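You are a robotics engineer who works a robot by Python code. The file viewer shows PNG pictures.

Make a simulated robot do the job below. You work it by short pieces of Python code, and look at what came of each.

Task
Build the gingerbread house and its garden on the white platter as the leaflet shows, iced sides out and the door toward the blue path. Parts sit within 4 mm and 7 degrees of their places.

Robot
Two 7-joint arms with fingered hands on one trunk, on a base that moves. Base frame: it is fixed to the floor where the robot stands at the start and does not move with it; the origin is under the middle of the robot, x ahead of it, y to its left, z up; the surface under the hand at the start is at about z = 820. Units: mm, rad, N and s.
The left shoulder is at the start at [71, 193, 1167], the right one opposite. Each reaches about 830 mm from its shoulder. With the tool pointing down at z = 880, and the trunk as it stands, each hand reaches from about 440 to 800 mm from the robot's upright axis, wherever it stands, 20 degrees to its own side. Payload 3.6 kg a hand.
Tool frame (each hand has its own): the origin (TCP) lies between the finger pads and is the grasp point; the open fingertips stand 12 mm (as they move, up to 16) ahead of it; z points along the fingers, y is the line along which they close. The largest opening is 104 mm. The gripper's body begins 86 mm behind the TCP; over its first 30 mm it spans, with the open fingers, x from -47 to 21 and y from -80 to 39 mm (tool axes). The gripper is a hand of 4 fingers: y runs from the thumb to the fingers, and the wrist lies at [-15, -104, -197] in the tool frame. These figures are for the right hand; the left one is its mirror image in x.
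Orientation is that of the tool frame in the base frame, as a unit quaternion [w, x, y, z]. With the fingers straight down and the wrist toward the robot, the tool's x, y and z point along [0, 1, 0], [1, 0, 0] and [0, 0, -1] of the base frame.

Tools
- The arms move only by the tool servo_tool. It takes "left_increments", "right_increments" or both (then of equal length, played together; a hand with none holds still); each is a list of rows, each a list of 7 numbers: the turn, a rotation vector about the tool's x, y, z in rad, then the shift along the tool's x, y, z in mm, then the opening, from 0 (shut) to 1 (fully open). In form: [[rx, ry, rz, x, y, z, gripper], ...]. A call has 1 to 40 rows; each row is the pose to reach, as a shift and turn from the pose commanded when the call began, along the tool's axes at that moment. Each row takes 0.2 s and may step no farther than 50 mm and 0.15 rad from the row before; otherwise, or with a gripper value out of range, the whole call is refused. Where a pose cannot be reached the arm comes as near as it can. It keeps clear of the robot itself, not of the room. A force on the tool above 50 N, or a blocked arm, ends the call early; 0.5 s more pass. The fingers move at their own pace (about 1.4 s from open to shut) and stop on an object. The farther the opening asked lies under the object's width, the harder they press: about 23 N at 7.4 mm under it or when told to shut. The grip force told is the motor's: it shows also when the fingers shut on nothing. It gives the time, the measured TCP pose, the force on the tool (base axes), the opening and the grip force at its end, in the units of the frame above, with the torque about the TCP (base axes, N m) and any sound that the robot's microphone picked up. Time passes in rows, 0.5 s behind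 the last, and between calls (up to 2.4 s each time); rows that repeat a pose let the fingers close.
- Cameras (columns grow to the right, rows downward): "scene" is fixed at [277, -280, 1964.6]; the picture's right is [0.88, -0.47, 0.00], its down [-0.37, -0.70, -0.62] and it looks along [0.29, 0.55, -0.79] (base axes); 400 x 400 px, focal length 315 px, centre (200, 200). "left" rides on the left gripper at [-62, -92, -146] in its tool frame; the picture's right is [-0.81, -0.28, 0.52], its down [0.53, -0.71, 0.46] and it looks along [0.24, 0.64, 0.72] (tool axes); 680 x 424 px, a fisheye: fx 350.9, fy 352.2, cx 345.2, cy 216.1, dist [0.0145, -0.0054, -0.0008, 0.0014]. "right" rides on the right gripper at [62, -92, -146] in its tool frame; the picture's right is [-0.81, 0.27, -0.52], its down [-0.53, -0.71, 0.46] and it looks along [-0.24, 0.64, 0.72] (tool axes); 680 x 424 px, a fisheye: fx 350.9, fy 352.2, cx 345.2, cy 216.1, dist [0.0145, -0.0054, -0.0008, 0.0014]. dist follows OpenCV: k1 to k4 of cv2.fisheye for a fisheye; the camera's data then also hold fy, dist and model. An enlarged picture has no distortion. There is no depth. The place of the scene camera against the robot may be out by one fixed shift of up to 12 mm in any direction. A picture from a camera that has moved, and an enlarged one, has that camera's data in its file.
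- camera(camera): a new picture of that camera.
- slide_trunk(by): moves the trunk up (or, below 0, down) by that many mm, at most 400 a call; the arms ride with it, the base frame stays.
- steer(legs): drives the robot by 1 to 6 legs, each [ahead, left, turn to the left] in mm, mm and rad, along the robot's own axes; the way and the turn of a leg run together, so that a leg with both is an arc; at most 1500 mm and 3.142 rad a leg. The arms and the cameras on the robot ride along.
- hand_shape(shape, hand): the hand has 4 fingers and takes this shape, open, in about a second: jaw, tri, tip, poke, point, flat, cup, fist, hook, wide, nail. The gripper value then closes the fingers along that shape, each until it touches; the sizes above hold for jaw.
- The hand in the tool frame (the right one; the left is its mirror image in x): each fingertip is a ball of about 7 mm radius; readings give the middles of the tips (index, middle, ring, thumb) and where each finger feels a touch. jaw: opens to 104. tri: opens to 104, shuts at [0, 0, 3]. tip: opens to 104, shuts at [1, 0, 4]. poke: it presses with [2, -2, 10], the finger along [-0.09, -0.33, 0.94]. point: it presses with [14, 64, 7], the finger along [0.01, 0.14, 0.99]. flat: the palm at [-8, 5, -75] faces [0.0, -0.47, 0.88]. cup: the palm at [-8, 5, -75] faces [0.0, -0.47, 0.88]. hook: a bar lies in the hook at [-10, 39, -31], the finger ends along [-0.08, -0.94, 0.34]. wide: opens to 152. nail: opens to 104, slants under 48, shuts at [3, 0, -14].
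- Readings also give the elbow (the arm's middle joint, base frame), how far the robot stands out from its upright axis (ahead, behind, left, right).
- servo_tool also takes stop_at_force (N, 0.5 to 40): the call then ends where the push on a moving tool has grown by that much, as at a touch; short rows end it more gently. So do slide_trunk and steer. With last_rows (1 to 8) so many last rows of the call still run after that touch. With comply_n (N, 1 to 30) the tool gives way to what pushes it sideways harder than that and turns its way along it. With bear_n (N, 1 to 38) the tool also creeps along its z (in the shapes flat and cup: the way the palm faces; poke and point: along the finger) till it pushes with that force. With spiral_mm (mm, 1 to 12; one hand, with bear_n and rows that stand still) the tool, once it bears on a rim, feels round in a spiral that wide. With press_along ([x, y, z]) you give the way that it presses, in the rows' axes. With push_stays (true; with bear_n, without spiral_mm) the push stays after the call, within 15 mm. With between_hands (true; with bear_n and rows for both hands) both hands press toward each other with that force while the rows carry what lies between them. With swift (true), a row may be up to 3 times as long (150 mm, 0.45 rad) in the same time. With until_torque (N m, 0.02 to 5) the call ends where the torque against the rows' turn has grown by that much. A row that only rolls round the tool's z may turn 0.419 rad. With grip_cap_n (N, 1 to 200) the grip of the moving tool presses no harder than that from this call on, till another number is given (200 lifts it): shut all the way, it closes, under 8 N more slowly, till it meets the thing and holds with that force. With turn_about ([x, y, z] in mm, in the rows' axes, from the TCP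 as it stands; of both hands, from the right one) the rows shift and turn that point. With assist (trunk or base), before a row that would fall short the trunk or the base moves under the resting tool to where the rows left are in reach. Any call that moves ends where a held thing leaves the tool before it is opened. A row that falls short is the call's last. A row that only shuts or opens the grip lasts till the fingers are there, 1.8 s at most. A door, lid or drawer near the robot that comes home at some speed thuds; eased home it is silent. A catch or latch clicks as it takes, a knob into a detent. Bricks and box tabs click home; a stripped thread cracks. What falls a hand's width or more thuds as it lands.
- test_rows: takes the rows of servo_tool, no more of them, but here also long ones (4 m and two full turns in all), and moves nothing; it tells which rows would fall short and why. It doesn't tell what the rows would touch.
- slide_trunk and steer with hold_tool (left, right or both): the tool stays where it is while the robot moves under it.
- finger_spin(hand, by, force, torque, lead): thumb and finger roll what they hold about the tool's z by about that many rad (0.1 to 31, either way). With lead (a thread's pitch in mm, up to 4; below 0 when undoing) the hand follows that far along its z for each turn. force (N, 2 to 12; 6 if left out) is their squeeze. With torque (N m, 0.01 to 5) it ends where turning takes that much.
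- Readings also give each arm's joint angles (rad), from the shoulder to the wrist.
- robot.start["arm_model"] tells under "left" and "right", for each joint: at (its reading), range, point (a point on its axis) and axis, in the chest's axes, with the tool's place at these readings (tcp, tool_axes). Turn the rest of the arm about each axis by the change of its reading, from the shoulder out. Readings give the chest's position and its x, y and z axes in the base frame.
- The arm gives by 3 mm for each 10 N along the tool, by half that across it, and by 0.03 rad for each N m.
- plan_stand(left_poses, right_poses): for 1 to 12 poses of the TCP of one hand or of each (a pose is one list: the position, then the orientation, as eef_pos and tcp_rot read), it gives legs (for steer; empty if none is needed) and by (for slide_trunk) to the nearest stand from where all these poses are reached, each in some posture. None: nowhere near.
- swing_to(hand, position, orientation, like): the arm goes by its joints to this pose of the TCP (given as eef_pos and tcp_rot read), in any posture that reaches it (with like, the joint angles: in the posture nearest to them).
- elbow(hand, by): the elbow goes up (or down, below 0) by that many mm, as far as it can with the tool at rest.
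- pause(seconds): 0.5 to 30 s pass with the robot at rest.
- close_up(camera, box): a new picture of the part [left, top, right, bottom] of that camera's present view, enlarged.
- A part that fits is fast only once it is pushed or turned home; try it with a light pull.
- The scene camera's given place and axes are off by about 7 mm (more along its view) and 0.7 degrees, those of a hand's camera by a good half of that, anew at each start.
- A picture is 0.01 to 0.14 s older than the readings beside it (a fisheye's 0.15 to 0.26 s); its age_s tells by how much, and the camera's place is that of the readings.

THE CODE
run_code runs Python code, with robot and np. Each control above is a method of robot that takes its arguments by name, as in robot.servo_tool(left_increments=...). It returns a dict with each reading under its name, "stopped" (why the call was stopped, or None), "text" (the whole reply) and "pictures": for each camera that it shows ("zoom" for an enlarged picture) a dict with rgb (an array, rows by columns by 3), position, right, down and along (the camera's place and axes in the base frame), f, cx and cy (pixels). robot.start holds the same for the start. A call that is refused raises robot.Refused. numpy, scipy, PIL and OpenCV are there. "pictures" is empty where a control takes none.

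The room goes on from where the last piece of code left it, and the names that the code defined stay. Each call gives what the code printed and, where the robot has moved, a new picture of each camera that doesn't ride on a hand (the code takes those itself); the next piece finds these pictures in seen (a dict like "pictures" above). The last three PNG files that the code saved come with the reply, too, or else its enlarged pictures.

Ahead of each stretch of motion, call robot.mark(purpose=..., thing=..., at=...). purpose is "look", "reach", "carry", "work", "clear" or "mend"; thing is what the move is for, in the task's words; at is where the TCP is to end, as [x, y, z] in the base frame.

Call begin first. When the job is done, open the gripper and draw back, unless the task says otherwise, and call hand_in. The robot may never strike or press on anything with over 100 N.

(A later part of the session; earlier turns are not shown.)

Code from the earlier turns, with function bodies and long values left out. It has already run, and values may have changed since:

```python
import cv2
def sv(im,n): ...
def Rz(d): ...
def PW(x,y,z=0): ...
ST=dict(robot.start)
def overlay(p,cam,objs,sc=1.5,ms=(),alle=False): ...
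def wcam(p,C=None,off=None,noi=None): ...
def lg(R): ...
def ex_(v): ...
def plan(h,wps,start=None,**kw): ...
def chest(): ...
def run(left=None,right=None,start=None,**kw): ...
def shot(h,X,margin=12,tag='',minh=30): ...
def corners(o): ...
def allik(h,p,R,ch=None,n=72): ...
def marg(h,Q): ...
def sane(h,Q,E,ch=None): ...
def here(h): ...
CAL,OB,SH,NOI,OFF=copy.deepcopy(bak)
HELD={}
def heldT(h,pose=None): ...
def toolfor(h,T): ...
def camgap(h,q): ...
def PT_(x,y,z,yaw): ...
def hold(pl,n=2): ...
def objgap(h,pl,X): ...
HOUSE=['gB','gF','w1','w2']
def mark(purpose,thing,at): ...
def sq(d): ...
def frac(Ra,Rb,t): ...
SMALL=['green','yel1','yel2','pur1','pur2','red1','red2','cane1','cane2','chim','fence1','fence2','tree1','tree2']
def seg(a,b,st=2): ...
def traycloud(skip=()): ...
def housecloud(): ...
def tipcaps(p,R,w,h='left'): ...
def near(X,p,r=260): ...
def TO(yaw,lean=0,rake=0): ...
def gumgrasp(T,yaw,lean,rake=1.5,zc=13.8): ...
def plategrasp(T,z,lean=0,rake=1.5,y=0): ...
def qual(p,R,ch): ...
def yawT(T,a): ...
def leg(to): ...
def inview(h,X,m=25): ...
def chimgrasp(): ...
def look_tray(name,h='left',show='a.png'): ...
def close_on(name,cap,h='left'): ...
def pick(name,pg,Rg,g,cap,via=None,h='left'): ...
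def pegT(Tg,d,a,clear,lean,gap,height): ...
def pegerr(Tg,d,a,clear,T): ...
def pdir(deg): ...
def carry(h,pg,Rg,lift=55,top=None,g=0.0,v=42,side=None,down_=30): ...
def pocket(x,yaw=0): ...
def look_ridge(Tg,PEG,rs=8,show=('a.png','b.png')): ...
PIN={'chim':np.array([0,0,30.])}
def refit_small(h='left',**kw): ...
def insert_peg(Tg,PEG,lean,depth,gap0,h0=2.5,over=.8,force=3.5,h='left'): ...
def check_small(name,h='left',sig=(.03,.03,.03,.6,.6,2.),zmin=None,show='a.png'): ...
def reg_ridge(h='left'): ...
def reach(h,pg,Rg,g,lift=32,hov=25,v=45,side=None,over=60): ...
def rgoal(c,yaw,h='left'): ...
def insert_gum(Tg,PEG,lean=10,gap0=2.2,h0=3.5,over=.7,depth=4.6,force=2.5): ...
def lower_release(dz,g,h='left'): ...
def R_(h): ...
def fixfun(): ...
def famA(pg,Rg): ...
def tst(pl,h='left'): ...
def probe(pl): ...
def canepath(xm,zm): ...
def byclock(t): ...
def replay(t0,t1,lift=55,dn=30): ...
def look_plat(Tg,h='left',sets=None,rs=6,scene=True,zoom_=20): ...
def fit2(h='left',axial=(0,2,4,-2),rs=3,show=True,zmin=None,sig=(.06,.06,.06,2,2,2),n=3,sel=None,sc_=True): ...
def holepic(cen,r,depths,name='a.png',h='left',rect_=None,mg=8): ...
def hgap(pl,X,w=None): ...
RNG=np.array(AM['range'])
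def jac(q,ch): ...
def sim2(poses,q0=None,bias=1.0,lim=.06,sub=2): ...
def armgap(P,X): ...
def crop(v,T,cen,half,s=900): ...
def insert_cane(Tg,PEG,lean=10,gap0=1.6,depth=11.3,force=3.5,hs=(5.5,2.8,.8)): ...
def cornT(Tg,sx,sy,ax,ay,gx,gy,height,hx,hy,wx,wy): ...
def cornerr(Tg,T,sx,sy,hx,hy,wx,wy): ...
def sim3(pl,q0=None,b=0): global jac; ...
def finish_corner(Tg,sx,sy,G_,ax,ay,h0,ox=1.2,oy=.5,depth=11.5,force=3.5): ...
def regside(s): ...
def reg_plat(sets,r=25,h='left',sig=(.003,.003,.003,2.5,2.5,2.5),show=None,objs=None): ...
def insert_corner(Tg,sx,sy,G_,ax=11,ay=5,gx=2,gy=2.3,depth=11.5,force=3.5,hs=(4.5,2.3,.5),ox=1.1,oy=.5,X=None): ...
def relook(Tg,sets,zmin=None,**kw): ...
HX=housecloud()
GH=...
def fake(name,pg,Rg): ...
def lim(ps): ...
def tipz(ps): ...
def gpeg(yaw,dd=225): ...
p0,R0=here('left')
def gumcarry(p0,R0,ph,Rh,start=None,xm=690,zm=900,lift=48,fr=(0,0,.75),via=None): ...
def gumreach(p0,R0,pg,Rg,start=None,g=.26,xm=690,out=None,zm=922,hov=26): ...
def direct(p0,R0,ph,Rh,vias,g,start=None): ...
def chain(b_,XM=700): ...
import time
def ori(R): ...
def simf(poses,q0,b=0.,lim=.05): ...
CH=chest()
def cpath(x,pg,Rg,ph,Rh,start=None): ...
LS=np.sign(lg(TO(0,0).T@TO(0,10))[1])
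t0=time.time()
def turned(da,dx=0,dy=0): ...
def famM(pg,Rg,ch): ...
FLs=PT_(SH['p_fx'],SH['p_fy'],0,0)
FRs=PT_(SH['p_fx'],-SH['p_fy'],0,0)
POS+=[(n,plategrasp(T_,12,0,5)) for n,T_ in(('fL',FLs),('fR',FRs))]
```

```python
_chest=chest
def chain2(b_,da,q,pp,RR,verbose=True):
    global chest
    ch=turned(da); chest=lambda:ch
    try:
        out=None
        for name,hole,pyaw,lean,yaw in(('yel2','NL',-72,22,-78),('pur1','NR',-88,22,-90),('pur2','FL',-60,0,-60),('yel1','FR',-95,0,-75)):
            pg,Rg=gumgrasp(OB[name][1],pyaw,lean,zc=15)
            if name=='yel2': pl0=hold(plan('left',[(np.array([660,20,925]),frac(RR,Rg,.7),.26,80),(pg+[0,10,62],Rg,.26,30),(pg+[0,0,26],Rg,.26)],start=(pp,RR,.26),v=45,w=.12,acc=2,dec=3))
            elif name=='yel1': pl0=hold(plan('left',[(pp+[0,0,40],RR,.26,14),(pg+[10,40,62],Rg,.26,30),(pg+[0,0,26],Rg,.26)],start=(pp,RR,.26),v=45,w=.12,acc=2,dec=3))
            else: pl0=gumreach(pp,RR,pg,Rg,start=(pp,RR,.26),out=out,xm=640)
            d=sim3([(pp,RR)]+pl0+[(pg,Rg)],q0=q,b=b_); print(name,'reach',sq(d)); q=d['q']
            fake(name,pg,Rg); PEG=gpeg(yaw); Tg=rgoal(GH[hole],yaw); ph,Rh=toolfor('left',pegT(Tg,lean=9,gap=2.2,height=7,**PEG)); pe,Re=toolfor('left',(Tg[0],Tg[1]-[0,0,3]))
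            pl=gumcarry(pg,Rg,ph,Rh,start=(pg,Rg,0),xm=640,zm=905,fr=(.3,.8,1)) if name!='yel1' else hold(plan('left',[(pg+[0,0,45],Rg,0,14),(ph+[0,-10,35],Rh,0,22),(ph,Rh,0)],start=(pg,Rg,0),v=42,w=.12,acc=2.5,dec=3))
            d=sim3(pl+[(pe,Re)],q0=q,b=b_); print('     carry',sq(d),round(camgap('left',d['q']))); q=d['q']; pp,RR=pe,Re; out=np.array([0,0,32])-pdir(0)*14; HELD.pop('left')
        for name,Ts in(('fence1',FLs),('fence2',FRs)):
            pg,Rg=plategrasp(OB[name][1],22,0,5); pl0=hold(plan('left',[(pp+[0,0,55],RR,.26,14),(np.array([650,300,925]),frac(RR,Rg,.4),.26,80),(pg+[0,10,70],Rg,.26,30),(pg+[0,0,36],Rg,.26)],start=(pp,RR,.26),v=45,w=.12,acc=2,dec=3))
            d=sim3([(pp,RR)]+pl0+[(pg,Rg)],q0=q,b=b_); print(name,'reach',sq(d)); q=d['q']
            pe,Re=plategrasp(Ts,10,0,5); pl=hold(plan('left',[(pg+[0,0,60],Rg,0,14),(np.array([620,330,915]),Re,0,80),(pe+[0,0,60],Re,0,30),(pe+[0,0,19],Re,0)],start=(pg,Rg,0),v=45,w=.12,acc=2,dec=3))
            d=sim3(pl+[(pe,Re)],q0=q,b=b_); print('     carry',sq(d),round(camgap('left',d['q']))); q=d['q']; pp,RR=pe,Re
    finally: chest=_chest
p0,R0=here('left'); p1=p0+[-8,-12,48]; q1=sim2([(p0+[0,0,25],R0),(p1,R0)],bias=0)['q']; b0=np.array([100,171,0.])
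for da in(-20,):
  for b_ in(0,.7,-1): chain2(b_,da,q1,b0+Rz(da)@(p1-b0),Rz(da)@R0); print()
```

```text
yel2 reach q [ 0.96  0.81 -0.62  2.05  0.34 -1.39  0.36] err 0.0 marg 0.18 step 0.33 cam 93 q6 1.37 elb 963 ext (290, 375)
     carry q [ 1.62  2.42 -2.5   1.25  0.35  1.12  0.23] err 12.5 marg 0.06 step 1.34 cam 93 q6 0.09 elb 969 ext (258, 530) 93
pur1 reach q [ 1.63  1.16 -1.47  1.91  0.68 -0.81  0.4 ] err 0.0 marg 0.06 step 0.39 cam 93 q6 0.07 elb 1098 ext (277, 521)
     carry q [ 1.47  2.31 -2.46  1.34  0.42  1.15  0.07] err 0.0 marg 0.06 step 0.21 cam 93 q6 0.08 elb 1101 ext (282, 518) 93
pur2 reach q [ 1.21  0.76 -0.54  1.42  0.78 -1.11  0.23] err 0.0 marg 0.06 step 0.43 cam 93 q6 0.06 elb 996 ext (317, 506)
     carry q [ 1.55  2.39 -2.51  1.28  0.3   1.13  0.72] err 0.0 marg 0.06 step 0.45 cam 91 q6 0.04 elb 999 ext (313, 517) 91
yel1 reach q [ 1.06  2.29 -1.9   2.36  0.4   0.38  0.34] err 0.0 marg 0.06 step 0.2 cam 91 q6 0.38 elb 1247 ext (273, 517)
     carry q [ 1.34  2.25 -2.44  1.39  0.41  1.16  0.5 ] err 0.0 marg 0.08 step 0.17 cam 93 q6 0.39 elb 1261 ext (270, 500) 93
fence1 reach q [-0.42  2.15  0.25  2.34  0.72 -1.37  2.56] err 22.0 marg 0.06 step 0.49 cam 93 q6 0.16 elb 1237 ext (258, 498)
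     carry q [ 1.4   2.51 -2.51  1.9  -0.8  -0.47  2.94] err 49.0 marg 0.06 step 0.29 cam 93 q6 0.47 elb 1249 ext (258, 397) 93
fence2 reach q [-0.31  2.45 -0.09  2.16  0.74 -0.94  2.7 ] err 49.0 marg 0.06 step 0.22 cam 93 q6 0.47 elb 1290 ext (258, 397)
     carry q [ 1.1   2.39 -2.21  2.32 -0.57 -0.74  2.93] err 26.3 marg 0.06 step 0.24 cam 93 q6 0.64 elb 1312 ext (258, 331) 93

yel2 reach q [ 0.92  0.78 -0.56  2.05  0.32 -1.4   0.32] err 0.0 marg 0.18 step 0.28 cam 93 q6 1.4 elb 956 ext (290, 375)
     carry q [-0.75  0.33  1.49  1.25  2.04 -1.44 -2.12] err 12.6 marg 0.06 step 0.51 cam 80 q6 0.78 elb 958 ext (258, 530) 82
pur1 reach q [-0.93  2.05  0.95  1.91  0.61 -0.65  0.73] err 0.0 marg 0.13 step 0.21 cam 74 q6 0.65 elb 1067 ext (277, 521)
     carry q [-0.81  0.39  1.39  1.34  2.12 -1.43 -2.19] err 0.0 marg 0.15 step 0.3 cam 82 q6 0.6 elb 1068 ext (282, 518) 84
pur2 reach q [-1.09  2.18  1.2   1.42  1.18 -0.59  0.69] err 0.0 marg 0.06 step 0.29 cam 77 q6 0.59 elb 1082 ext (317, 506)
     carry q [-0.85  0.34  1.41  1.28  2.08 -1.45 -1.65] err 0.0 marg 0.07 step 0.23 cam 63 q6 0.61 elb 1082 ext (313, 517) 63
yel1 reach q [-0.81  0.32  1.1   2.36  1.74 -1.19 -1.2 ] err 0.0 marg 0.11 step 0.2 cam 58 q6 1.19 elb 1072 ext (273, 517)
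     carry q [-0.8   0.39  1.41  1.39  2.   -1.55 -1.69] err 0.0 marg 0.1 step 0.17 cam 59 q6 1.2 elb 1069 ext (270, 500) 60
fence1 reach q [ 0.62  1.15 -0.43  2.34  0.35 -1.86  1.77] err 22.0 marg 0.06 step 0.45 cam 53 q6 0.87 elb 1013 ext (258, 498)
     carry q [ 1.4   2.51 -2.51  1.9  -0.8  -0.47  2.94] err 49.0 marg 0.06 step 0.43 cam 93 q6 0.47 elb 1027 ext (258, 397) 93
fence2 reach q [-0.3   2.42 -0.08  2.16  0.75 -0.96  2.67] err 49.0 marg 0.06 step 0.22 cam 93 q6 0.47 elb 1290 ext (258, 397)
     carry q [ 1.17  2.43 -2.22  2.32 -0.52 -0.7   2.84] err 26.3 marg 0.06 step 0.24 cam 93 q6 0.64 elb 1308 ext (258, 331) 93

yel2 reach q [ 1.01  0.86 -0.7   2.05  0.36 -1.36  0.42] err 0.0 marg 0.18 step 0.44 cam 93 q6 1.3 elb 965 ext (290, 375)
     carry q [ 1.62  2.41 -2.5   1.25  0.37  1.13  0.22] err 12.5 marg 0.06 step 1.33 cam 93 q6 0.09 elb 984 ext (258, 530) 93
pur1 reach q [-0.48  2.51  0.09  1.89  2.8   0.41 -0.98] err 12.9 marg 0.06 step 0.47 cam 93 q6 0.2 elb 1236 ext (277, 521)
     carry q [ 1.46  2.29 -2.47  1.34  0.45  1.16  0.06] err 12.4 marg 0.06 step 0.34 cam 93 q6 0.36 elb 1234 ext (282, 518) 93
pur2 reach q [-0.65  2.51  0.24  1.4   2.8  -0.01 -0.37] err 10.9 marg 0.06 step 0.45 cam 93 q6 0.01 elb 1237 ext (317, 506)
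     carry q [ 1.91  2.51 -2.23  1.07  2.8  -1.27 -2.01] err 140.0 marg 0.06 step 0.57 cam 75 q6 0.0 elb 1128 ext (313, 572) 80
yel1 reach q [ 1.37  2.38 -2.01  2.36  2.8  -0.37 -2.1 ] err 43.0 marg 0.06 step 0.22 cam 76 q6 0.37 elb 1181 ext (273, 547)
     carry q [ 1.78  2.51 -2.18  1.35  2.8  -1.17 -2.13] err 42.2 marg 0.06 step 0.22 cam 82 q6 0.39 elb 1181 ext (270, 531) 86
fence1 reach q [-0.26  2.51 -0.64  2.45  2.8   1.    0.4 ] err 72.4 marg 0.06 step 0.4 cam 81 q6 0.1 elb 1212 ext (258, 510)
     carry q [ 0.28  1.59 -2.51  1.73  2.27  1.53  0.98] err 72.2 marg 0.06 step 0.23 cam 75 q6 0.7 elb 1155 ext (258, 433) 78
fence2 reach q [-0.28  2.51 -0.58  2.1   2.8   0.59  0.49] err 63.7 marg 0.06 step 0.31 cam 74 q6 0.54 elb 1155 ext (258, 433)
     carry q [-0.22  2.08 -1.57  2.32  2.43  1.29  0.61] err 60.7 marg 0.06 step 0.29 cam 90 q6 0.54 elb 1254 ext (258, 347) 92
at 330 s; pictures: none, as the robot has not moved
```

```python
chest=_chest
def O_(Ra,Rb,f,l): return frac(Ra,Rb,f)@ex_(np.array([0,1.,0])*np.radians(l))
def rpath(x,p0,R0,pg,Rg,start=None,g=.26,hov=26):
    x3,z3,f4,f3,f2,l4,l3,l2=x
    w=[(p0+[0,0,32]-pdir(0)*14,R0,g,10),(PW(-150,-95,84),O_(R0,Rg,f4,l4),g,50),(np.array([x3,280,z3]),O_(R0,Rg,f3,l3),g,80),(np.array([.5*(x3+pg[0]),50,max(915,.5*(z3+910))]),O_(R0,Rg,f2,l2),g,90),(pg+[0,10,62],Rg,g,30),(pg+[0,0,hov],Rg,g)]
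    return hold(plan('left',w,start=start,v=45,w=.12,acc=2,dec=3))
pg,Rg=gumgrasp(OB['yel2'][1],-72,22,zc=15); fake('yel2',pg,Rg); Tg=rgoal(GH['NL'],-78); pe,Re=toolfor('left',(Tg[0],Tg[1]-[0,0,3])); HELD.pop('left')
Q,E,dd=allik('left',pe,Re,n=144); m=(Q[:,0]<.6)&(Q[:,5]<0)&(Q[:,2]>0); QA,EA=Q[m],E[m]
pg2,Rg2=gumgrasp(OB['pur1'][1],-88,22,zc=15)
fm=lambda r_:'(q1 %.2f maxq2 %.2f marg %.2f)'%(r_[0][0],r_[1],r_[2])
for ez in(990,965,940):
    qh=QA[np.abs(EA[:,2]-ez).argmin()]; print(ez,qh,round(camgap('left',qh)))
    for x in([700,905,0,.3,.8,0,0,0],[760,905,0,.3,.8,0,0,0],[740,950,0,.3,.8,0,-20,-20],[740,950,0,.3,.8,-20,-20,-20],[740,905,0,.3,.8,-20,-20,0],[740,905,0,.3,.8,-20,0,0],[740,905,0,.3,.8,0,0,-20]):
        pl=rpath(x,pe,Re,pg2,Rg2,start=(pe,Re,.26)); print('   ',x,*[fm(simf(pl,qh,b)) for b in(.7,0,-1)])
```

```text
990 [-0.33  0.57  1.43  1.52  1.67 -1.59 -1.83] 66
    [700, 905, 0, 0.3, 0.8, 0, 0, 0] (q1 1.23 maxq2 1.12 marg 0.37) (q1 1.27 maxq2 1.20 marg 0.37) (q1 1.33 maxq2 1.34 marg 0.37)
    [760, 905, 0, 0.3, 0.8, 0, 0, 0] (q1 1.24 maxq2 1.20 marg 0.37) (q1 1.28 maxq2 1.29 marg 0.38) (q1 1.30 maxq2 1.45 marg 0.39)
    [740, 950, 0, 0.3, 0.8, 0, -20, -20] (q1 -0.53 maxq2 3.17 marg -0.60) (q1 -0.52 maxq2 3.24 marg -0.67) (q1 -0.51 maxq2 3.28 marg -0.72)
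    [740, 950, 0, 0.3, 0.8, -20, -20, -20] (q1 -0.53 maxq2 3.20 marg -0.64) (q1 -0.51 maxq2 3.29 marg -0.73) (q1 -0.51 maxq2 3.34 marg -0.77)
    [740, 905, 0, 0.3, 0.8, -20, -20, 0] (q1 -0.53 maxq2 3.17 marg -0.61) (q1 -0.83 maxq2 2.65 marg -0.08) (q1 -0.82 maxq2 2.65 marg -0.09)
    [740, 905, 0, 0.3, 0.8, -20, 0, 0] (q1 1.27 maxq2 1.39 marg 0.32) (q1 -0.85 maxq2 2.64 marg -0.07) (q1 -0.83 maxq2 2.65 marg -0.08)
    [740, 905, 0, 0.3, 0.8, 0, 0, -20] (q1 1.27 maxq2 1.22 marg 0.37) (q1 1.32 maxq2 1.32 marg 0.38) (q1 -0.51 maxq2 3.28 marg -0.71)
965 [-0.19  0.55  1.49  1.52  1.55 -1.72 -1.83] 61
    [700, 905, 0, 0.3, 0.8, 0, 0, 0] (q1 1.14 maxq2 0.82 marg 0.23) (q1 1.18 maxq2 0.89 marg 0.24) (q1 1.24 maxq2 0.99 marg 0.25)
    [760, 905, 0, 0.3, 0.8, 0, 0, 0] (q1 1.15 maxq2 0.90 marg 0.23) (q1 1.20 maxq2 0.97 marg 0.24) (q1 1.26 maxq2 1.07 marg 0.25)
    [740, 950, 0, 0.3, 0.8, 0, -20, -20] (q1 1.28 maxq2 1.26 marg 0.23) (q1 1.33 maxq2 1.35 marg 0.24) (q1 -0.52 maxq2 3.25 marg -0.69)
    [740, 950, 0, 0.3, 0.8, -20, -20, -20] (q1 1.31 maxq2 1.37 marg 0.16) (q1 1.31 maxq2 1.48 marg 0.18) (q1 -0.52 maxq2 3.26 marg -0.69)
    [740, 905, 0, 0.3, 0.8, -20, -20, 0] (q1 1.23 maxq2 1.15 marg 0.16) (q1 1.27 maxq2 1.23 marg 0.18) (q1 1.33 maxq2 1.38 marg 0.20)
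    [740, 905, 0, 0.3, 0.8, -20, 0, 0] (q1 1.18 maxq2 0.99 marg 0.16) (q1 1.23 maxq2 1.06 marg 0.18) (q1 1.29 maxq2 1.20 marg 0.20)
    [740, 905, 0, 0.3, 0.8, 0, 0, -20] (q1 1.18 maxq2 0.92 marg 0.23) (q1 1.23 maxq2 0.98 marg 0.24) (q1 1.29 maxq2 1.09 marg 0.25)
940 [ 0.01  0.55  1.58  1.52  1.36 -1.9  -1.85] 55
    [700, 905, 0, 0.3, 0.8, 0, 0, 0] (q1 1.04 maxq2 0.55 marg -0.00) (q1 1.09 maxq2 0.58 marg 0.03) (q1 1.15 maxq2 0.67 marg 0.05)
    [760, 905, 0, 0.3, 0.8, 0, 0, 0] (q1 1.04 maxq2 0.62 marg -0.00) (q1 1.10 maxq2 0.68 marg 0.03) (q1 1.16 maxq2 0.76 marg 0.05)
    [740, 950, 0, 0.3, 0.8, 0, -20, -20] (q1 1.12 maxq2 0.85 marg -0.00) (q1 1.18 maxq2 0.92 marg 0.03) (q1 1.26 maxq2 1.03 marg 0.05)
    [740, 950, 0, 0.3, 0.8, -20, -20, -20] (q1 1.14 maxq2 0.91 marg -0.10) (q1 1.20 maxq2 0.97 marg -0.07) (q1 1.28 maxq2 1.09 marg -0.03)
    [740, 905, 0, 0.3, 0.8, -20, -20, 0] (q1 1.09 maxq2 0.81 marg -0.10) (q1 1.14 maxq2 0.87 marg -0.07) (q1 1.21 maxq2 0.95 marg -0.03)
    [740, 905, 0, 0.3, 0.8, -20, 0, 0] (q1 1.07 maxq2 0.67 marg -0.10) (q1 1.12 maxq2 0.72 marg -0.07) (q1 1.18 maxq2 0.80 marg -0.03)
    [740, 905, 0, 0.3, 0.8, 0, 0, -20] (q1 1.05 maxq2 0.60 marg -0.00) (q1 1.11 maxq2 0.67 marg 0.03) (q1 1.19 maxq2 0.77 marg 0.05)
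at 330 s; pictures: none, as the robot has not moved
```

```python
fm=lambda r_:'(q1 %.2f mq2 %.2f mg %.2f ez %.0f)'%(r_[0][0],r_[1],r_[2],r_[4])
pg,Rg=gumgrasp(OB['yel2'][1],-75,22,zc=15); fake('yel2',pg,Rg); PEG=gpeg(-78); Tg=rgoal(GH['NL'],-78); ph,Rh=toolfor('left',pegT(Tg,lean=9,gap=2.2,height=7,**PEG)); HELD.pop('left')
Q,E,dd=allik('left',pg,Rg,n=288); m=(Q[:,0]>.6)&(Q[:,5]<0)&(Q[:,2]<0.2)&(Q[:,1]>-.1)&(Q[:,1]<1); QB,EB=Q[m],E[m]
for ez in(950,938,926,915):
    i=np.abs(EB[:,2]-ez).argmin(); print(ez,QB[i],EB[i].round())
    for x in([700,905,.3,.8,1,0,0,0],[730,930,.3,.8,1,0,0,0],[730,930,.3,.8,1,-10,-8,0]):
        pl=cpath(x,pg,Rg,ph,Rh,start=(pg,Rg,0)); print('   ',x,*[fm(simf(pl,QB[i],b)) for b in(.7,0,-1)])
p0,R0=here('left')
for x3,z3,f3,f2 in((700,922,.25,.8),(700,895,.25,.8),(700,895,.6,1),(660,895,.6,1),(740,895,.6,1),(700,895,.9,1),(700,895,0,.3)):
    w=[(p0+[0,-3,42],R0,.26,14),(np.array([715,400,935]),frac(R0,Rg,f3*.4),.26,40),(np.array([x3,280,z3]),frac(R0,Rg,f3),.26,80),(np.array([.5*(x3+pg[0]),50,915]),frac(R0,Rg,f2),.26,90),(pg+[0,10,62],Rg,.26,30),(pg+[0,0,26],Rg,.26)]
    pl0=hold(plan('left',w,v=45,w=.12,acc=2,dec=3)); print(x3,z3,f3,f2,len(pl0),*[fm(simf(pl0+[(pg,Rg)],ST['left_joint angles'],b)) for b in(.7,0,-1)])
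```

```text
950 [ 1.23  0.4  -0.88  1.77  0.33 -1.33  0.13] [501. 235. 950.]
    [700, 905, 0.3, 0.8, 1, 0, 0, 0] (q1 1.70 mq2 2.45 mg 0.12 ez 1215) (q1 1.58 mq2 2.43 mg 0.13 ez 1231) (q1 1.39 mq2 2.41 mg 0.15 ez 1249)
    [730, 930, 0.3, 0.8, 1, 0, 0, 0] (q1 1.30 mq2 2.37 mg 0.20 ez 1255) (q1 1.14 mq2 2.36 mg 0.21 ez 1262) (q1 0.95 mq2 2.35 mg 0.22 ez 1265)
    [730, 930, 0.3, 0.8, 1, -10, -8, 0] (q1 -0.31 mq2 1.39 mg 0.39 ez 982) (q1 2.13 mq2 2.58 mg -0.01 ez 1136) (q1 2.06 mq2 2.56 mg 0.00 ez 1149)
938 [ 1.17  0.35 -0.8   1.77  0.3  -1.35  0.06] [487. 230. 937.]
    [700, 905, 0.3, 0.8, 1, 0, 0, 0] (q1 -0.44 mq2 1.24 mg 0.28 ez 1008) (q1 -0.52 mq2 1.33 mg 0.28 ez 1023) (q1 1.56 mq2 2.44 mg 0.13 ez 1234)
    [730, 930, 0.3, 0.8, 1, 0, 0, 0] (q1 -0.35 mq2 1.25 mg 0.34 ez 989) (q1 -0.41 mq2 1.36 mg 0.34 ez 1001) (q1 0.96 mq2 2.36 mg 0.20 ez 1265)
    [730, 930, 0.3, 0.8, 1, -10, -8, 0] (q1 -0.23 mq2 1.11 mg 0.34 ez 968) (q1 -0.31 mq2 1.20 mg 0.39 ez 981) (q1 -0.40 mq2 1.36 mg 0.39 ez 999)
926 [ 1.13  0.31 -0.73  1.77  0.26 -1.37 -0.01] [474. 225. 926.]
    [700, 905, 0.3, 0.8, 1, 0, 0, 0] (q1 -0.36 mq2 1.03 mg 0.28 ez 991) (q1 -0.43 mq2 1.11 mg 0.28 ez 1005) (q1 -0.52 mq2 1.23 mg 0.28 ez 1025)
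    [730, 930, 0.3, 0.8, 1, 0, 0, 0] (q1 -0.27 mq2 1.03 mg 0.34 ez 974) (q1 -0.35 mq2 1.11 mg 0.34 ez 988) (q1 -0.44 mq2 1.25 mg 0.34 ez 1007)
    [730, 930, 0.3, 0.8, 1, -10, -8, 0] (q1 -0.15 mq2 0.94 mg 0.27 ez 956) (q1 -0.24 mq2 1.01 mg 0.33 ez 969) (q1 -0.34 mq2 1.12 mg 0.39 ez 987)
915 [ 1.08  0.26 -0.66  1.77  0.22 -1.38 -0.08] [459. 218. 916.]
    [700, 905, 0.3, 0.8, 1, 0, 0, 0] (q1 -0.28 mq2 0.87 mg 0.28 ez 976) (q1 -0.36 mq2 0.94 mg 0.28 ez 990) (q1 -0.46 mq2 1.05 mg 0.28 ez 1010)
    [730, 930, 0.3, 0.8, 1, 0, 0, 0] (q1 -0.19 mq2 0.87 mg 0.30 ez 961) (q1 -0.27 mq2 0.94 mg 0.34 ez 975) (q1 -0.38 mq2 1.05 mg 0.34 ez 995)
    [730, 930, 0.3, 0.8, 1, -10, -8, 0] (q1 -0.07 mq2 0.81 mg 0.19 ez 944) (q1 -0.17 mq2 0.88 mg 0.26 ez 958) (q1 -0.28 mq2 0.97 mg 0.35 ez 976)
700 922 0.25 0.8 23 (q1 1.18 mq2 0.99 mg 0.19 ez 940) (q1 1.22 mq2 1.04 mg 0.19 ez 949) (q1 1.28 mq2 1.12 mg 0.19 ez 962)
700 895 0.25 0.8 23 (q1 1.17 mq2 0.93 mg 0.20 ez 936) (q1 1.21 mq2 0.98 mg 0.20 ez 946) (q1 1.26 mq2 1.05 mg 0.20 ez 959)
700 895 0.6 1 25 (q1 1.14 mq2 1.03 mg 0.26 ez 930) (q1 1.19 mq2 1.10 mg 0.26 ez 940) (q1 1.25 mq2 1.22 mg 0.26 ez 955)
660 895 0.6 1 25 (q1 1.14 mq2 1.01 mg 0.15 ez 929) (q1 1.18 mq2 1.08 mg 0.15 ez 939) (q1 1.24 mq2 1.19 mg 0.15 ez 954)
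740 895 0.6 1 25 (q1 1.15 mq2 1.06 mg 0.36 ez 931) (q1 1.19 mq2 1.13 mg 0.36 ez 941) (q1 1.25 mq2 1.24 mg 0.36 ez 955)
700 895 0.9 1 28 (q1 1.14 mq2 1.08 mg 0.29 ez 928) (q1 1.19 mq2 1.18 mg 0.29 ez 940) (q1 1.25 mq2 1.35 mg 0.28 ez 956)
700 895 0 0.3 26 (q1 1.23 mq2 0.79 mg 0.20 ez 950) (q1 1.28 mq2 0.83 mg 0.20 ez 964) (q1 1.36 mq2 0.89 mg 0.20 ez 982)
at 330 s; pictures: none, as the robot has not moved
```

```python
x3,z3,f3,f2=710,900,.58,.97
w=[(p0+[0,-3,44],R0,.26,14),(np.array([716,400,936]),frac(R0,Rg,f3*.35),.26,40),(np.array([x3,270,z3]),frac(R0,Rg,f3),.26,80),(np.array([.5*(x3+pg[0]),50,915]),frac(R0,Rg,f2),.26,90),(pg+[0,10,62],Rg,.26,30),(pg+[0,0,26],Rg,.26)]
pl0=hold(plan('left',w,v=45,w=.13,acc=2,dec=3)); AX=np.vstack([traycloud(),HX]); d=sim2(pl0+[(pg,Rg)],bias=0); hg=hgap(pl0,AX[::2]); t_=tst(pl0+[(pg,Rg,.26)])
print(sq(d),hg,[armgap(P,AX[::3]) for P in d['P'][::3]],t_); assert min(hg[1:])>=12 and t_.startswith('every')
mark('reach','yellow gumdrop',pg); run(left=pl0)
look_tray('yel2')
```

```text
q [ 1.19  0.37 -0.83  1.77  0.31 -1.34  0.09] err 0.0 marg 0.28 step 0.25 cam 93 q6 1.14 elb 942 ext (316, 425) [9, 16, 26, 49, 67, 86, 84, 71, 63, 60, 58, 60, 60, 37, 40, 39, 35, 48, 52, 36, 20, 15, 15, 15] [85, 117, 130, 140, 117, 113, 63, 53, 43] every row is in reach
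t 335.2 rows 24 stopped: None left_mean force: [0.13, 0.28, 0.18] | right_mean force: [0.03, -0.31, 0.0] | left joints allow a turn about the tool's z of: [2.443, -2.094]
left pos [ 597.81 -132.86  869.76] F [-0.1, 0.7, 0.0] T [0.01, 0.0, -0.02] w 26.0 gf 0.0 q [ 1.23  0.37 -0.81  1.81  0.34 -1.41  0.09] elb [495.1, 225.5, 950.2]
   off target [-1.22  1.61  2.73] [-0.13 -0.12  0.26]
register left n 79 inl 0.97 hand is off its reading by [-0.76 -0.88  0.04] [ 0.    0.01 -0.  ]
fit yel2 (with ) n 78 of 79 med 0.33 inl 0.99 rot [-0. -0. -0.] t [ 0. -0. -0.] sd [0.01 0.01 0.01] [0.07 0.05 0.01]
at 335 s; pictures: scene, a.png
```

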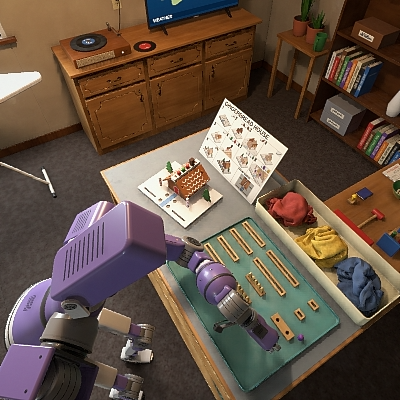

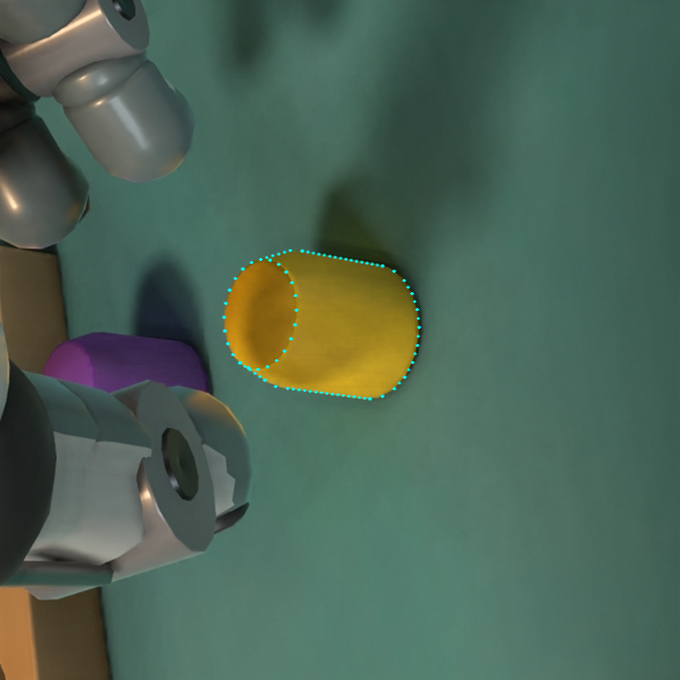

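```python
pg,Rg=gumgrasp(OB['yel2'][1],-75,22,zc=15); PIN['yel2']=np.array([0,0,15.])
pick('yel2',pg,Rg,.26,7)
T=refit_small(); print(T)
```

```text
t 336.5 rows 5 stopped: None left joints allow a turn about the tool's z of: [2.269, -2.269]
left pos [ 603.02 -134.02  840.14] F [0.5, 0.2, -0.5] T [0.01, 0.01, -0.02] w 26.0 gf 0.1 q [ 1.19  0.37 -0.82  1.76  0.32 -1.33  0.08] elb [494.0, 229.9, 941.2]
   off target [ 3.99  0.46 -0.89] [-0.14 -0.02 -0.28]
closed t 337.6 touch [[-6.5, 8.6, 5.6], [3.6, 3.8, 2.5], None, [-1.8, -8.9, 4.2]] w 6.5 gf 4.9 F [-0.9, 0.4, -0.3]
fit held yel2 n 43 of 47 med 0.29 inl 0.91 rot [ 0.26  0.02 -0.23] t [ 0.12 -0.08 -0.11] sd [0.6  0.53 2.66] [0.79 0.45 0.76]
   axis in tool [ 0.37  0.03 -0.93] pinch point off [-0.9   1.06 -0.51] turned by [-1.75  0.19  4.49] tilt 0.3
   pinch centre in tool [-0.96  1.86  2.96] touch y 0.33 -> shift along view -0.25
(array([[ 1.  ,  0.09, -0.01],
       [-0.09,  1.  ,  0.  ],
       [ 0.01, -0.  ,  1.  ]]), array([ 603.6 , -135.98,  822.68]))
at 338 s; pictures: scene, a.png
```

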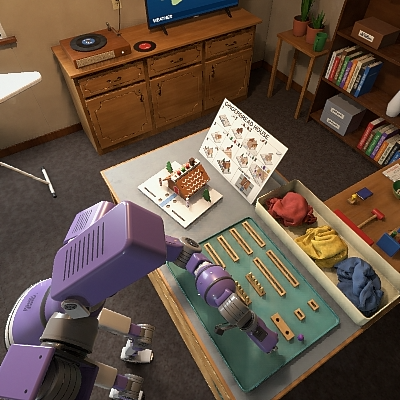

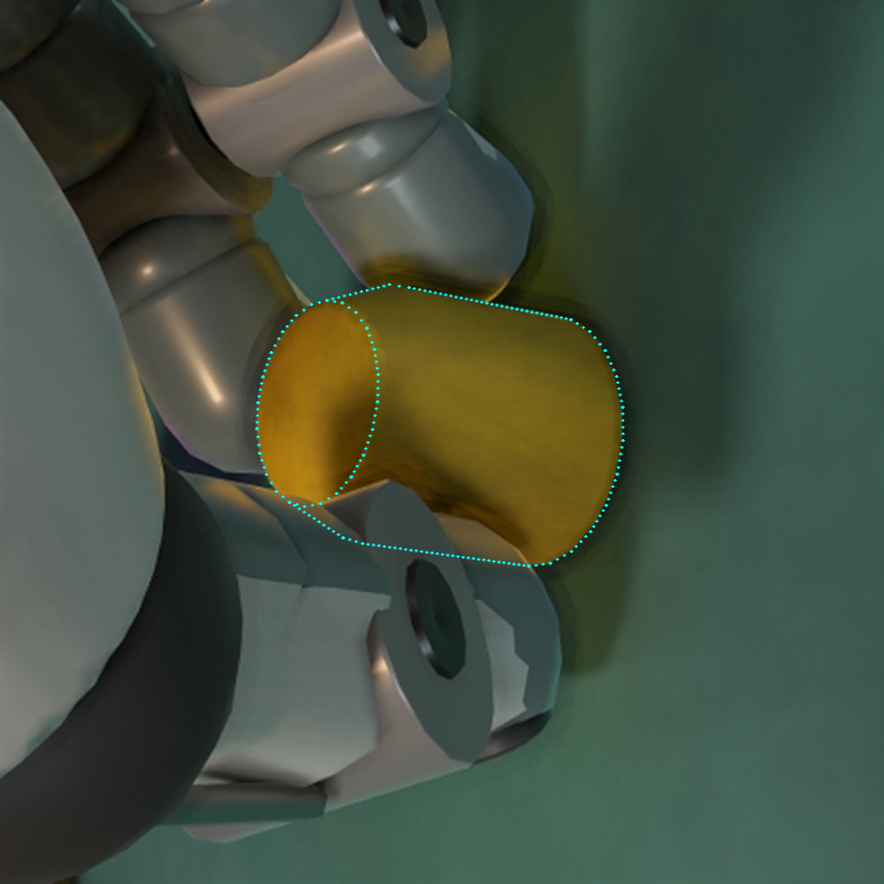

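```python
def choose(cands,mk,q0,bs=(.7,0,-1),lim=1.42):
    for x in cands:
        pl=mk(x); rs=[simf(pl,q0,b) for b in bs]; ok=all(r_[1]<lim and r_[2]>.1 for r_ in rs); print('   ',x,*[fm(r_) for r_ in rs],'OK' if ok else '')
        if ok: return pl
p0,R0=here('left'); q0=np.array(ST['left_joint angles']); CH=chest()
YAW=-78; PEG=gpeg(YAW); Tg=rgoal(GH['NL'],YAW); ph,Rh=toolfor('left',pegT(Tg,lean=9,gap=2.2,height=7,**PEG))
CANDS=[[720,925,.3,.8,1,0,0,0],[730,930,.3,.8,1,-6,-5,0],[730,930,.3,.8,1,-10,-8,0],[730,935,.3,.8,1,-14,-12,0],[740,940,.3,.8,1,-18,-16,0],[750,945,.3,.8,1,-20,-20,0]]
pl=choose(CANDS,lambda x:cpath(x,p0,R0,ph,Rh),q0)
AY=np.vstack([traycloud(['yel2']),HX]); d=sim2(pl,bias=0); print(sq(d),hgap(pl,AY[::2],12),objgap('left',pl,AY),[armgap(P,AY[::3]) for P in d['P'][::2]],tst(pl))
```

```text
[720, 925, 0.3, 0.8, 1, 0, 0, 0] (q1 -0.41 mq2 1.34 mg 0.32 ez 1002) (q1 -0.46 mq2 1.38 mg 0.32 ez 1012) (q1 1.03 mq2 2.37 mg 0.20 ez 1263) 
    [730, 930, 0.3, 0.8, 1, -6, -5, 0] (q1 -0.30 mq2 1.25 mg 0.38 ez 981) (q1 -0.37 mq2 1.37 mg 0.38 ez 993) (q1 2.10 mq2 2.57 mg -0.00 ez 1142) 
    [730, 930, 0.3, 0.8, 1, -10, -8, 0] (q1 -0.26 mq2 1.19 mg 0.37 ez 974) (q1 -0.33 mq2 1.30 mg 0.39 ez 986) (q1 -0.33 mq2 1.56 mg 0.39 ez 986) 
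    [730, 935, 0.3, 0.8, 1, -14, -12, 0] (q1 -0.21 mq2 1.14 mg 0.32 ez 965) (q1 -0.28 mq2 1.23 mg 0.37 ez 977) (q1 -0.38 mq2 1.39 mg 0.40 ez 995) OK
q [-0.28  0.53  1.49  1.48  1.75 -1.61 -1.93] err 0.0 marg 0.37 step 0.26 cam 57 q6 1.03 elb 945 ext (347, 483) [16, 30, 49, 56, 36, 40, 43, 44, 56, 83, 87, 89, 88, 85, 87, 79, 58, 46, 43, 42, 32, 20, 12, 11, 11, 11] [22, 28, 45, 57, 35, 33, 34, 36, 54, 76, 79, 80, 81, 79, 84, 95, 67, 49, 44, 48, 50, 38, 29, 26, 26, 26] [46, 59, 83, 111, 108, 125, 115, 113, 115, 128, 145, 123, 117] every row is in reach
at 338 s; pictures: scene
```

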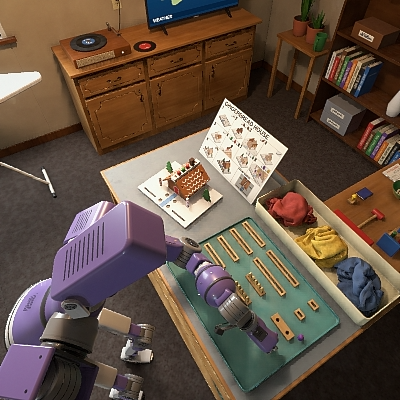

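```python
SETF=[[PW(x,y,0) for x in(-165,-65) for y in(-60,60)],[PW(x,y,0) for x in(-165,-70) for y in(-160,-40)],[PW(x,y,0) for x in(-165,-70) for y in(40,160)]]
def vis_sets(sets): return [s for s in sets if inview('left',np.mean(s,0)[None])]
def look_gum(Tg,PEG,zmin=None,rs=8):
    name,kind,_=HELD['left']; reg_plat(vis_sets(SETF))
    T=refit_small('left',rs=rs,show=None,others=[OB[n] for n in HOUSE if n in SMALL],zmin=zmin)
    z=shot('left',np.vstack([corners((kind,T)),Tg[1]+[[12,12,0],[-12,-12,0],[12,-12,0],[-12,12,0]]]),margin=20,minh=50); zs=shot('scene',np.vstack([corners((kind,T)),Tg[1]+[[25,25,0],[-25,-25,0]]]),margin=5,minh=20)
    look_plat.z=(z,zs); sv(np.hstack([cv2.resize(overlay(v,wcam(v),[(kind,T),OB['plat']],1.4*680/v['rgb'].shape[0]),(900,900)) for v in(z,zs)]),'a.png')
    pegerr(Tg,T=T,**PEG); return T
mark('carry','yellow gumdrop',ph); run(left=pl)
print('camgap',camgap('left',np.array(ST['left_joint angles'])))
T=look_gum(Tg,PEG)
```

```text
t 343.0 rows 26 stopped: None left_mean force: [0.46, 0.17, -0.39] | left_touch: [[-8.8, 9.6, 4.2], [3.9, 5.9, 3.0], -, [-3.2, -8.1, 3.5]] | right_mean force: [-0.06, -0.42, -0.29] | left joints allow a turn about the tool's z of: [1.745, -6.283]
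left pos [567.08 592.64 865.01] F [0.7, -0.3, 0.2] T [-0.02, -0.03, -0.03] w 6.1 gf 5.1 q [-0.27  0.52  1.51  1.49  1.74 -1.63 -1.91] elb [235.5, 532.1, 973.4]
   off target [-3.3   0.01  1.71] [0.19 0.33 0.07]
camgap 67.77120856446004
register left n 852 inl 0.97 hand is off its reading by [ 0.42 -0.36 -0.54] [-0.15 -0.04 -0.07]
fit held yel2 n 41 of 43 med 0.12 inl 1.00 rot [0.08 0.01 0.19] t [ 0.03 -0.04 -0.03] sd [0.67 0.59 2.63] [1.03 0.58 0.74]
   axis in tool [ 0.29  0.09 -0.95] pinch point off [-0.73  1.13  0.02] turned by [3.29 5.02 1.09] tilt 11.4
   pinch centre in tool [-1.87  2.88  2.98] touch y 2.05 -> shift along view -0.01
   low edge: gap 0.57 side 1.48 height 7.75 | lean along 9.8 across 5.9 yaw 0.8 | centre off [-1.32 -0.97  9.26]
at 343 s; pictures: scene, a.png
```

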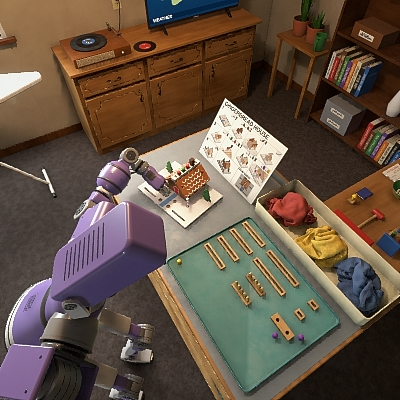

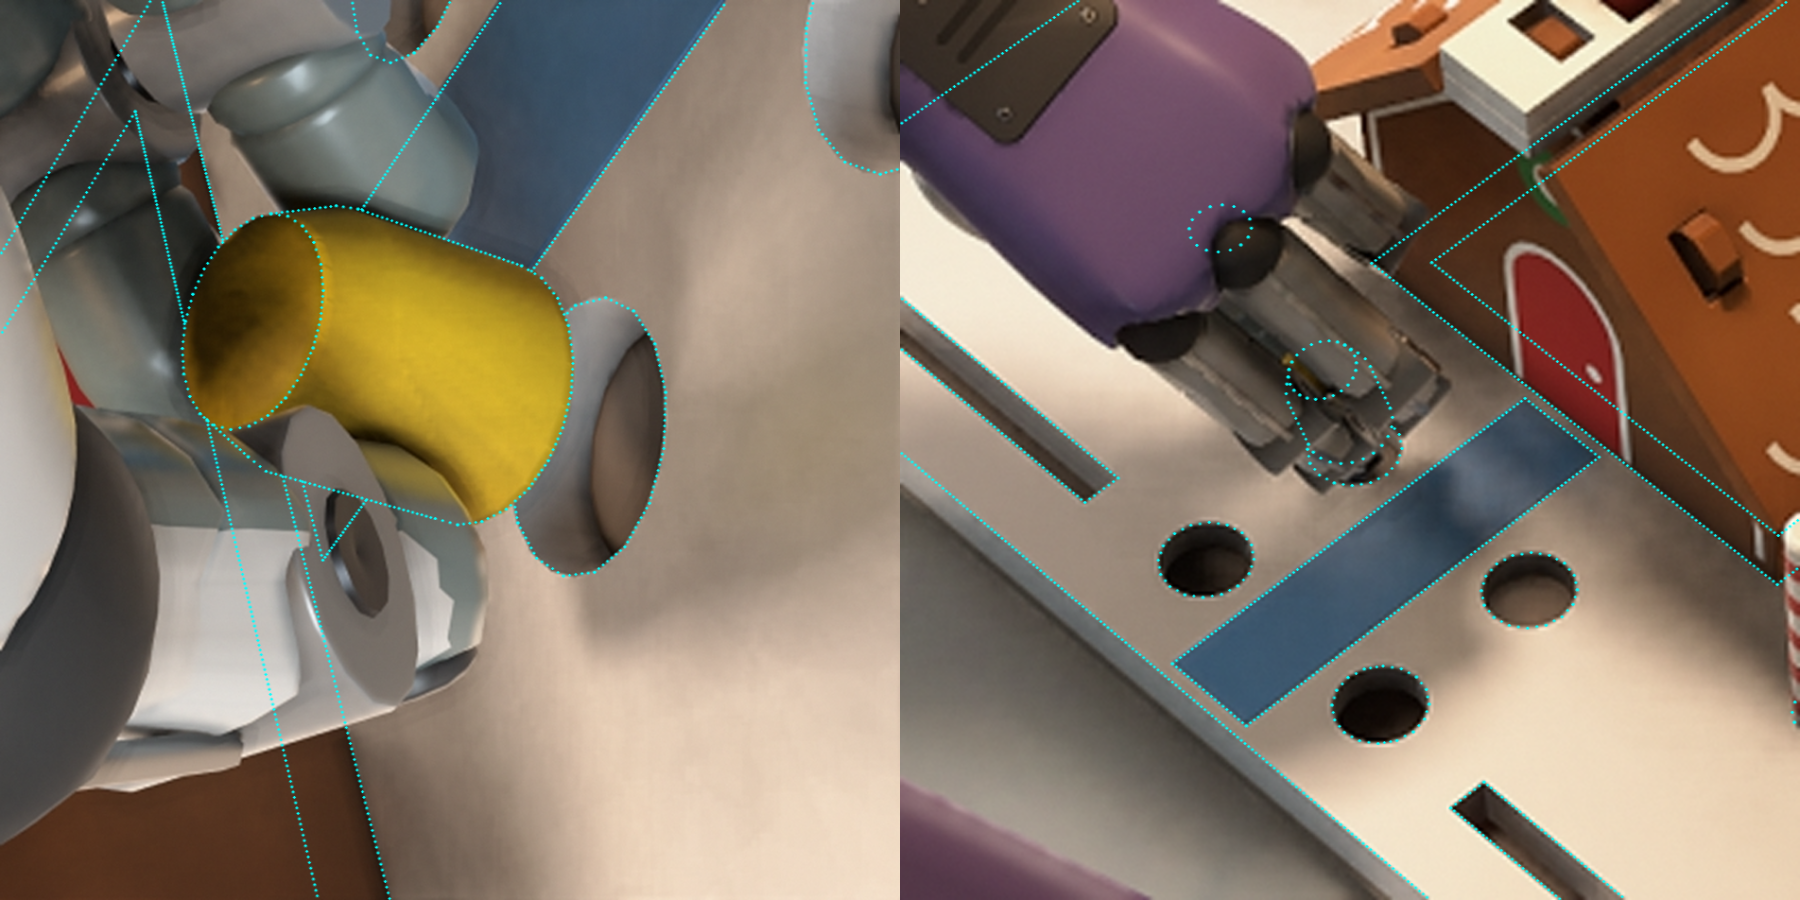

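```python
def gumseq(Tg,PEG,lean=9,gap0=2.2,h0=4,over=.9,depth=4.2,res=0):
    cl=PEG['clear']; L=lambda f:res+(lean-res)*f
    st=[(lean,gap0,h0),(lean,gap0,h0*.35),(lean,gap0*.9,-.8),(lean,gap0*.3,-1.4),(lean,-over,-1.8),(L(.75),-over,-2.2),(L(.4),-over*.6,-2.7),(L(.1),cl*.2,-3.4),(res,cl*.6,-depth)]
    return [toolfor('left',pegT(Tg,lean=l,gap=g,height=z,**PEG))+(0.0,) for l,g,z in st]
for dy in(0,6,-6):
  for res in(0,4):
    sq_=gumseq(yawT(Tg,dy),PEG,res=res); e=sq_[-1]
    print(dy,res,[lim((p_[0],p_[1],.1)) for p_ in sq_[::2]],lim((e[0],e[1],.24)),'tipz %.1f'%tipz((e[0],e[1],.1)),round(camgap('left',sim2(sq_,bias=0)['q'])))
holepic(GH['NL'],9.49,(0,6,8,10),name='b.png')
```

```text
0 0 ['r2 6', 'r2 7', 'r2 8', 'r2 5', 'r2 0'] r2 0 tipz 0.8 61
0 4 ['r2 6', 'r2 7', 'r2 8', 'r2 6', 'r2 5'] r2 5 tipz 1.5 64
6 0 ['r2 6', 'r2 7', 'r2 8', 'r2 4', 'r2 -1'] r2 -1 tipz 0.8 59
6 4 ['r2 6', 'r2 7', 'r2 8', 'r2 6', 'r2 4'] r2 4 tipz 1.6 62
-6 0 ['r2 5', 'r2 6', 'r2 8', 'r2 4', 'r2 1'] r2 1 tipz 0.8 64
-6 4 ['r2 5', 'r2 6', 'r2 8', 'r2 5', 'r2 3'] r2 3 tipz 1.5 66
at 343 s; pictures: b.png
```

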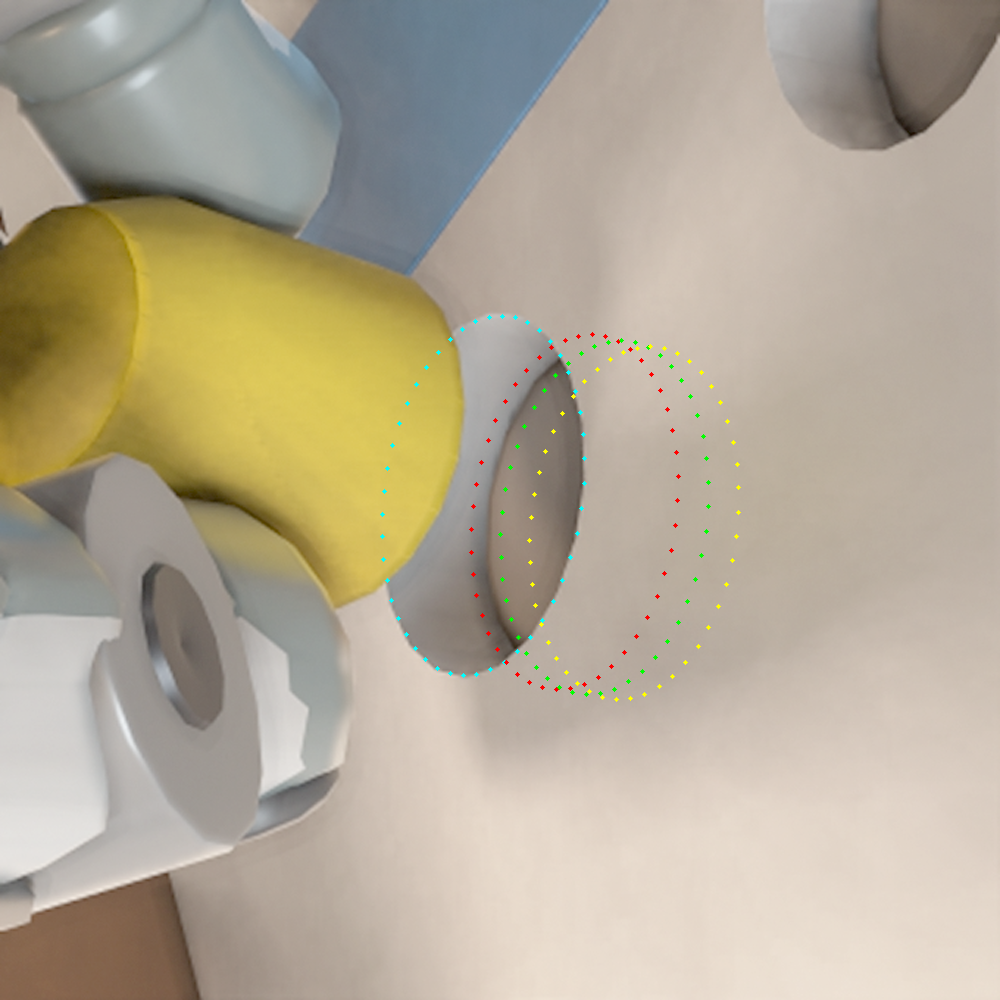

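```python
for dd_ in(160,175,190):
  P2=dict(d=pdir(dd_),a=8.95,clear=.53); pegerr(Tg,T=heldT('left'),**P2)
  for res in(3,5):
    sq_=gumseq(Tg,P2,lean=10,res=res); e=sq_[-1]
    print(dd_,res,[lim((p_[0],p_[1],.1)) for p_ in sq_[::2]],lim((e[0],e[1],.24)),'tipz',[round(tipz((p_[0],p_[1],.1)),1) for p_ in sq_[4:]],round(camgap('left',sim2(sq_,bias=0)['q'])))
```

```text
low edge: gap -0.21 side 1.36 height 7.49 | lean along 11.4 across 0.1 yaw 0.8 | centre off [-1.32 -0.97  9.26]
160 3 ['r2 10', 'r2 11', 'r2 14', 'r2 9', 'r2 5'] r2 5 tipz [np.float64(4.4), np.float64(3.8), np.float64(3.0), np.float64(2.1), np.float64(1.2)] 64
160 5 ['r2 10', 'r2 11', 'r2 14', 'r2 10', 'r2 8'] r2 8 tipz [np.float64(4.4), np.float64(3.8), np.float64(3.2), np.float64(2.3), np.float64(1.4)] 65
   low edge: gap -0.54 side 1.17 height 7.55 | lean along 11.0 across -2.8 yaw 0.8 | centre off [-1.32 -0.97  9.26]
175 3 ['r2 11', 'r2 12', 'r2 15', 'r2 10', 'r2 6'] r2 6 tipz [np.float64(4.1), np.float64(3.6), np.float64(2.9), np.float64(2.0), np.float64(1.1)] 64
175 5 ['r2 11', 'r2 12', 'r2 15', 'r2 11', 'r2 8'] r2 8 tipz [np.float64(4.1), np.float64(3.6), np.float64(3.0), np.float64(2.1), np.float64(1.3)] 65
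   low edge: gap -0.81 side 0.88 height 7.73 | lean along 9.9 across -5.6 yaw 0.8 | centre off [-1.32 -0.97  9.26]
190 3 ['r2 11', 'r2 12', 'r2 15', 'r2 10', 'r2 6'] r2 6 tipz [np.float64(3.9), np.float64(3.4), np.float64(2.7), np.float64(1.9), np.float64(1.0)] 63
190 5 ['r2 11', 'r2 12', 'r2 15', 'r2 11', 'r2 8'] r2 8 tipz [np.float64(3.9), np.float64(3.4), np.float64(2.8), np.float64(2.0), np.float64(1.2)] 65
at 343 s; pictures: none, as the robot has not moved
```

```python
PEG=dict(d=pdir(168),a=8.95,clear=.53)
sq_=gumseq(Tg,PEG,lean=10.5,res=4,gap0=2.4,depth=4.4); sq_=[toolfor('left',pegT(Tg,lean=10.5,gap=2.4,height=5.8,**PEG))+(0.0,)]+sq_
mark('carry','yellow gumdrop',sq_[-1][0]); r=run(left=sq_,stop_at_force=2.5)
T=look_gum(Tg,PEG,zmin=838,rs=5)
```

```text
t 345.4 rows 10 stopped: stopped in row 10 (left hand): the force on the tool changed by as much as was asked; the commanded pose now lies on the row's line, as far along as the tool got left_touch: [[-7.8, 9.1, 4.4], [4.5, 6.2, 2.2], -, [0.1, -8.3, 3.5]] | left joints allow a turn about the tool's z of: [1.745, -6.283] | stopped in row 10 (left hand): the force on the tool changed by as much as was asked; the commanded pose now lies on the row's line, as far along as the tool got
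left pos [569.56 592.09 856.13] F [1.3, 0.5, 1.4] T [-0.01, -0.03, -0.04] w 6.8 gf 5.7 q [-0.29  0.55  1.47  1.48  1.71 -1.64 -1.89] elb [243.6, 535.1, 982.3]
   off target [-1.05 -1.25  4.36] [ 0.59 -3.75  0.21]
register left n 777 inl 0.94 hand is off its reading by [-0.79  1.21 -1.25] [ 0.01  0.07 -0.09]
fit held yel2 n 16 of 18 med 0.08 inl 1.00 rot [-0.13 -0.19  0.16] t [ 0.02 -0.03  0.01] sd [1.81 2.59 3.17] [1.08 0.71 0.91]
   axis in tool [ 0.23  0.09 -0.97] pinch point off [-0.07 -0.24 -0.41] turned by [ 0.56  3.49 -0.  ] tilt 11.2
   pinch centre in tool [-1.96  2.64  2.71] touch y 1.8 -> shift along view 0.15
   low edge: gap 0.57 side -0.66 height -2.07 | lean along 11.1 across 1.2 yaw 0.6 | centre off [ 0.    0.63 -0.35]
at 345 s; pictures: scene, a.png
```

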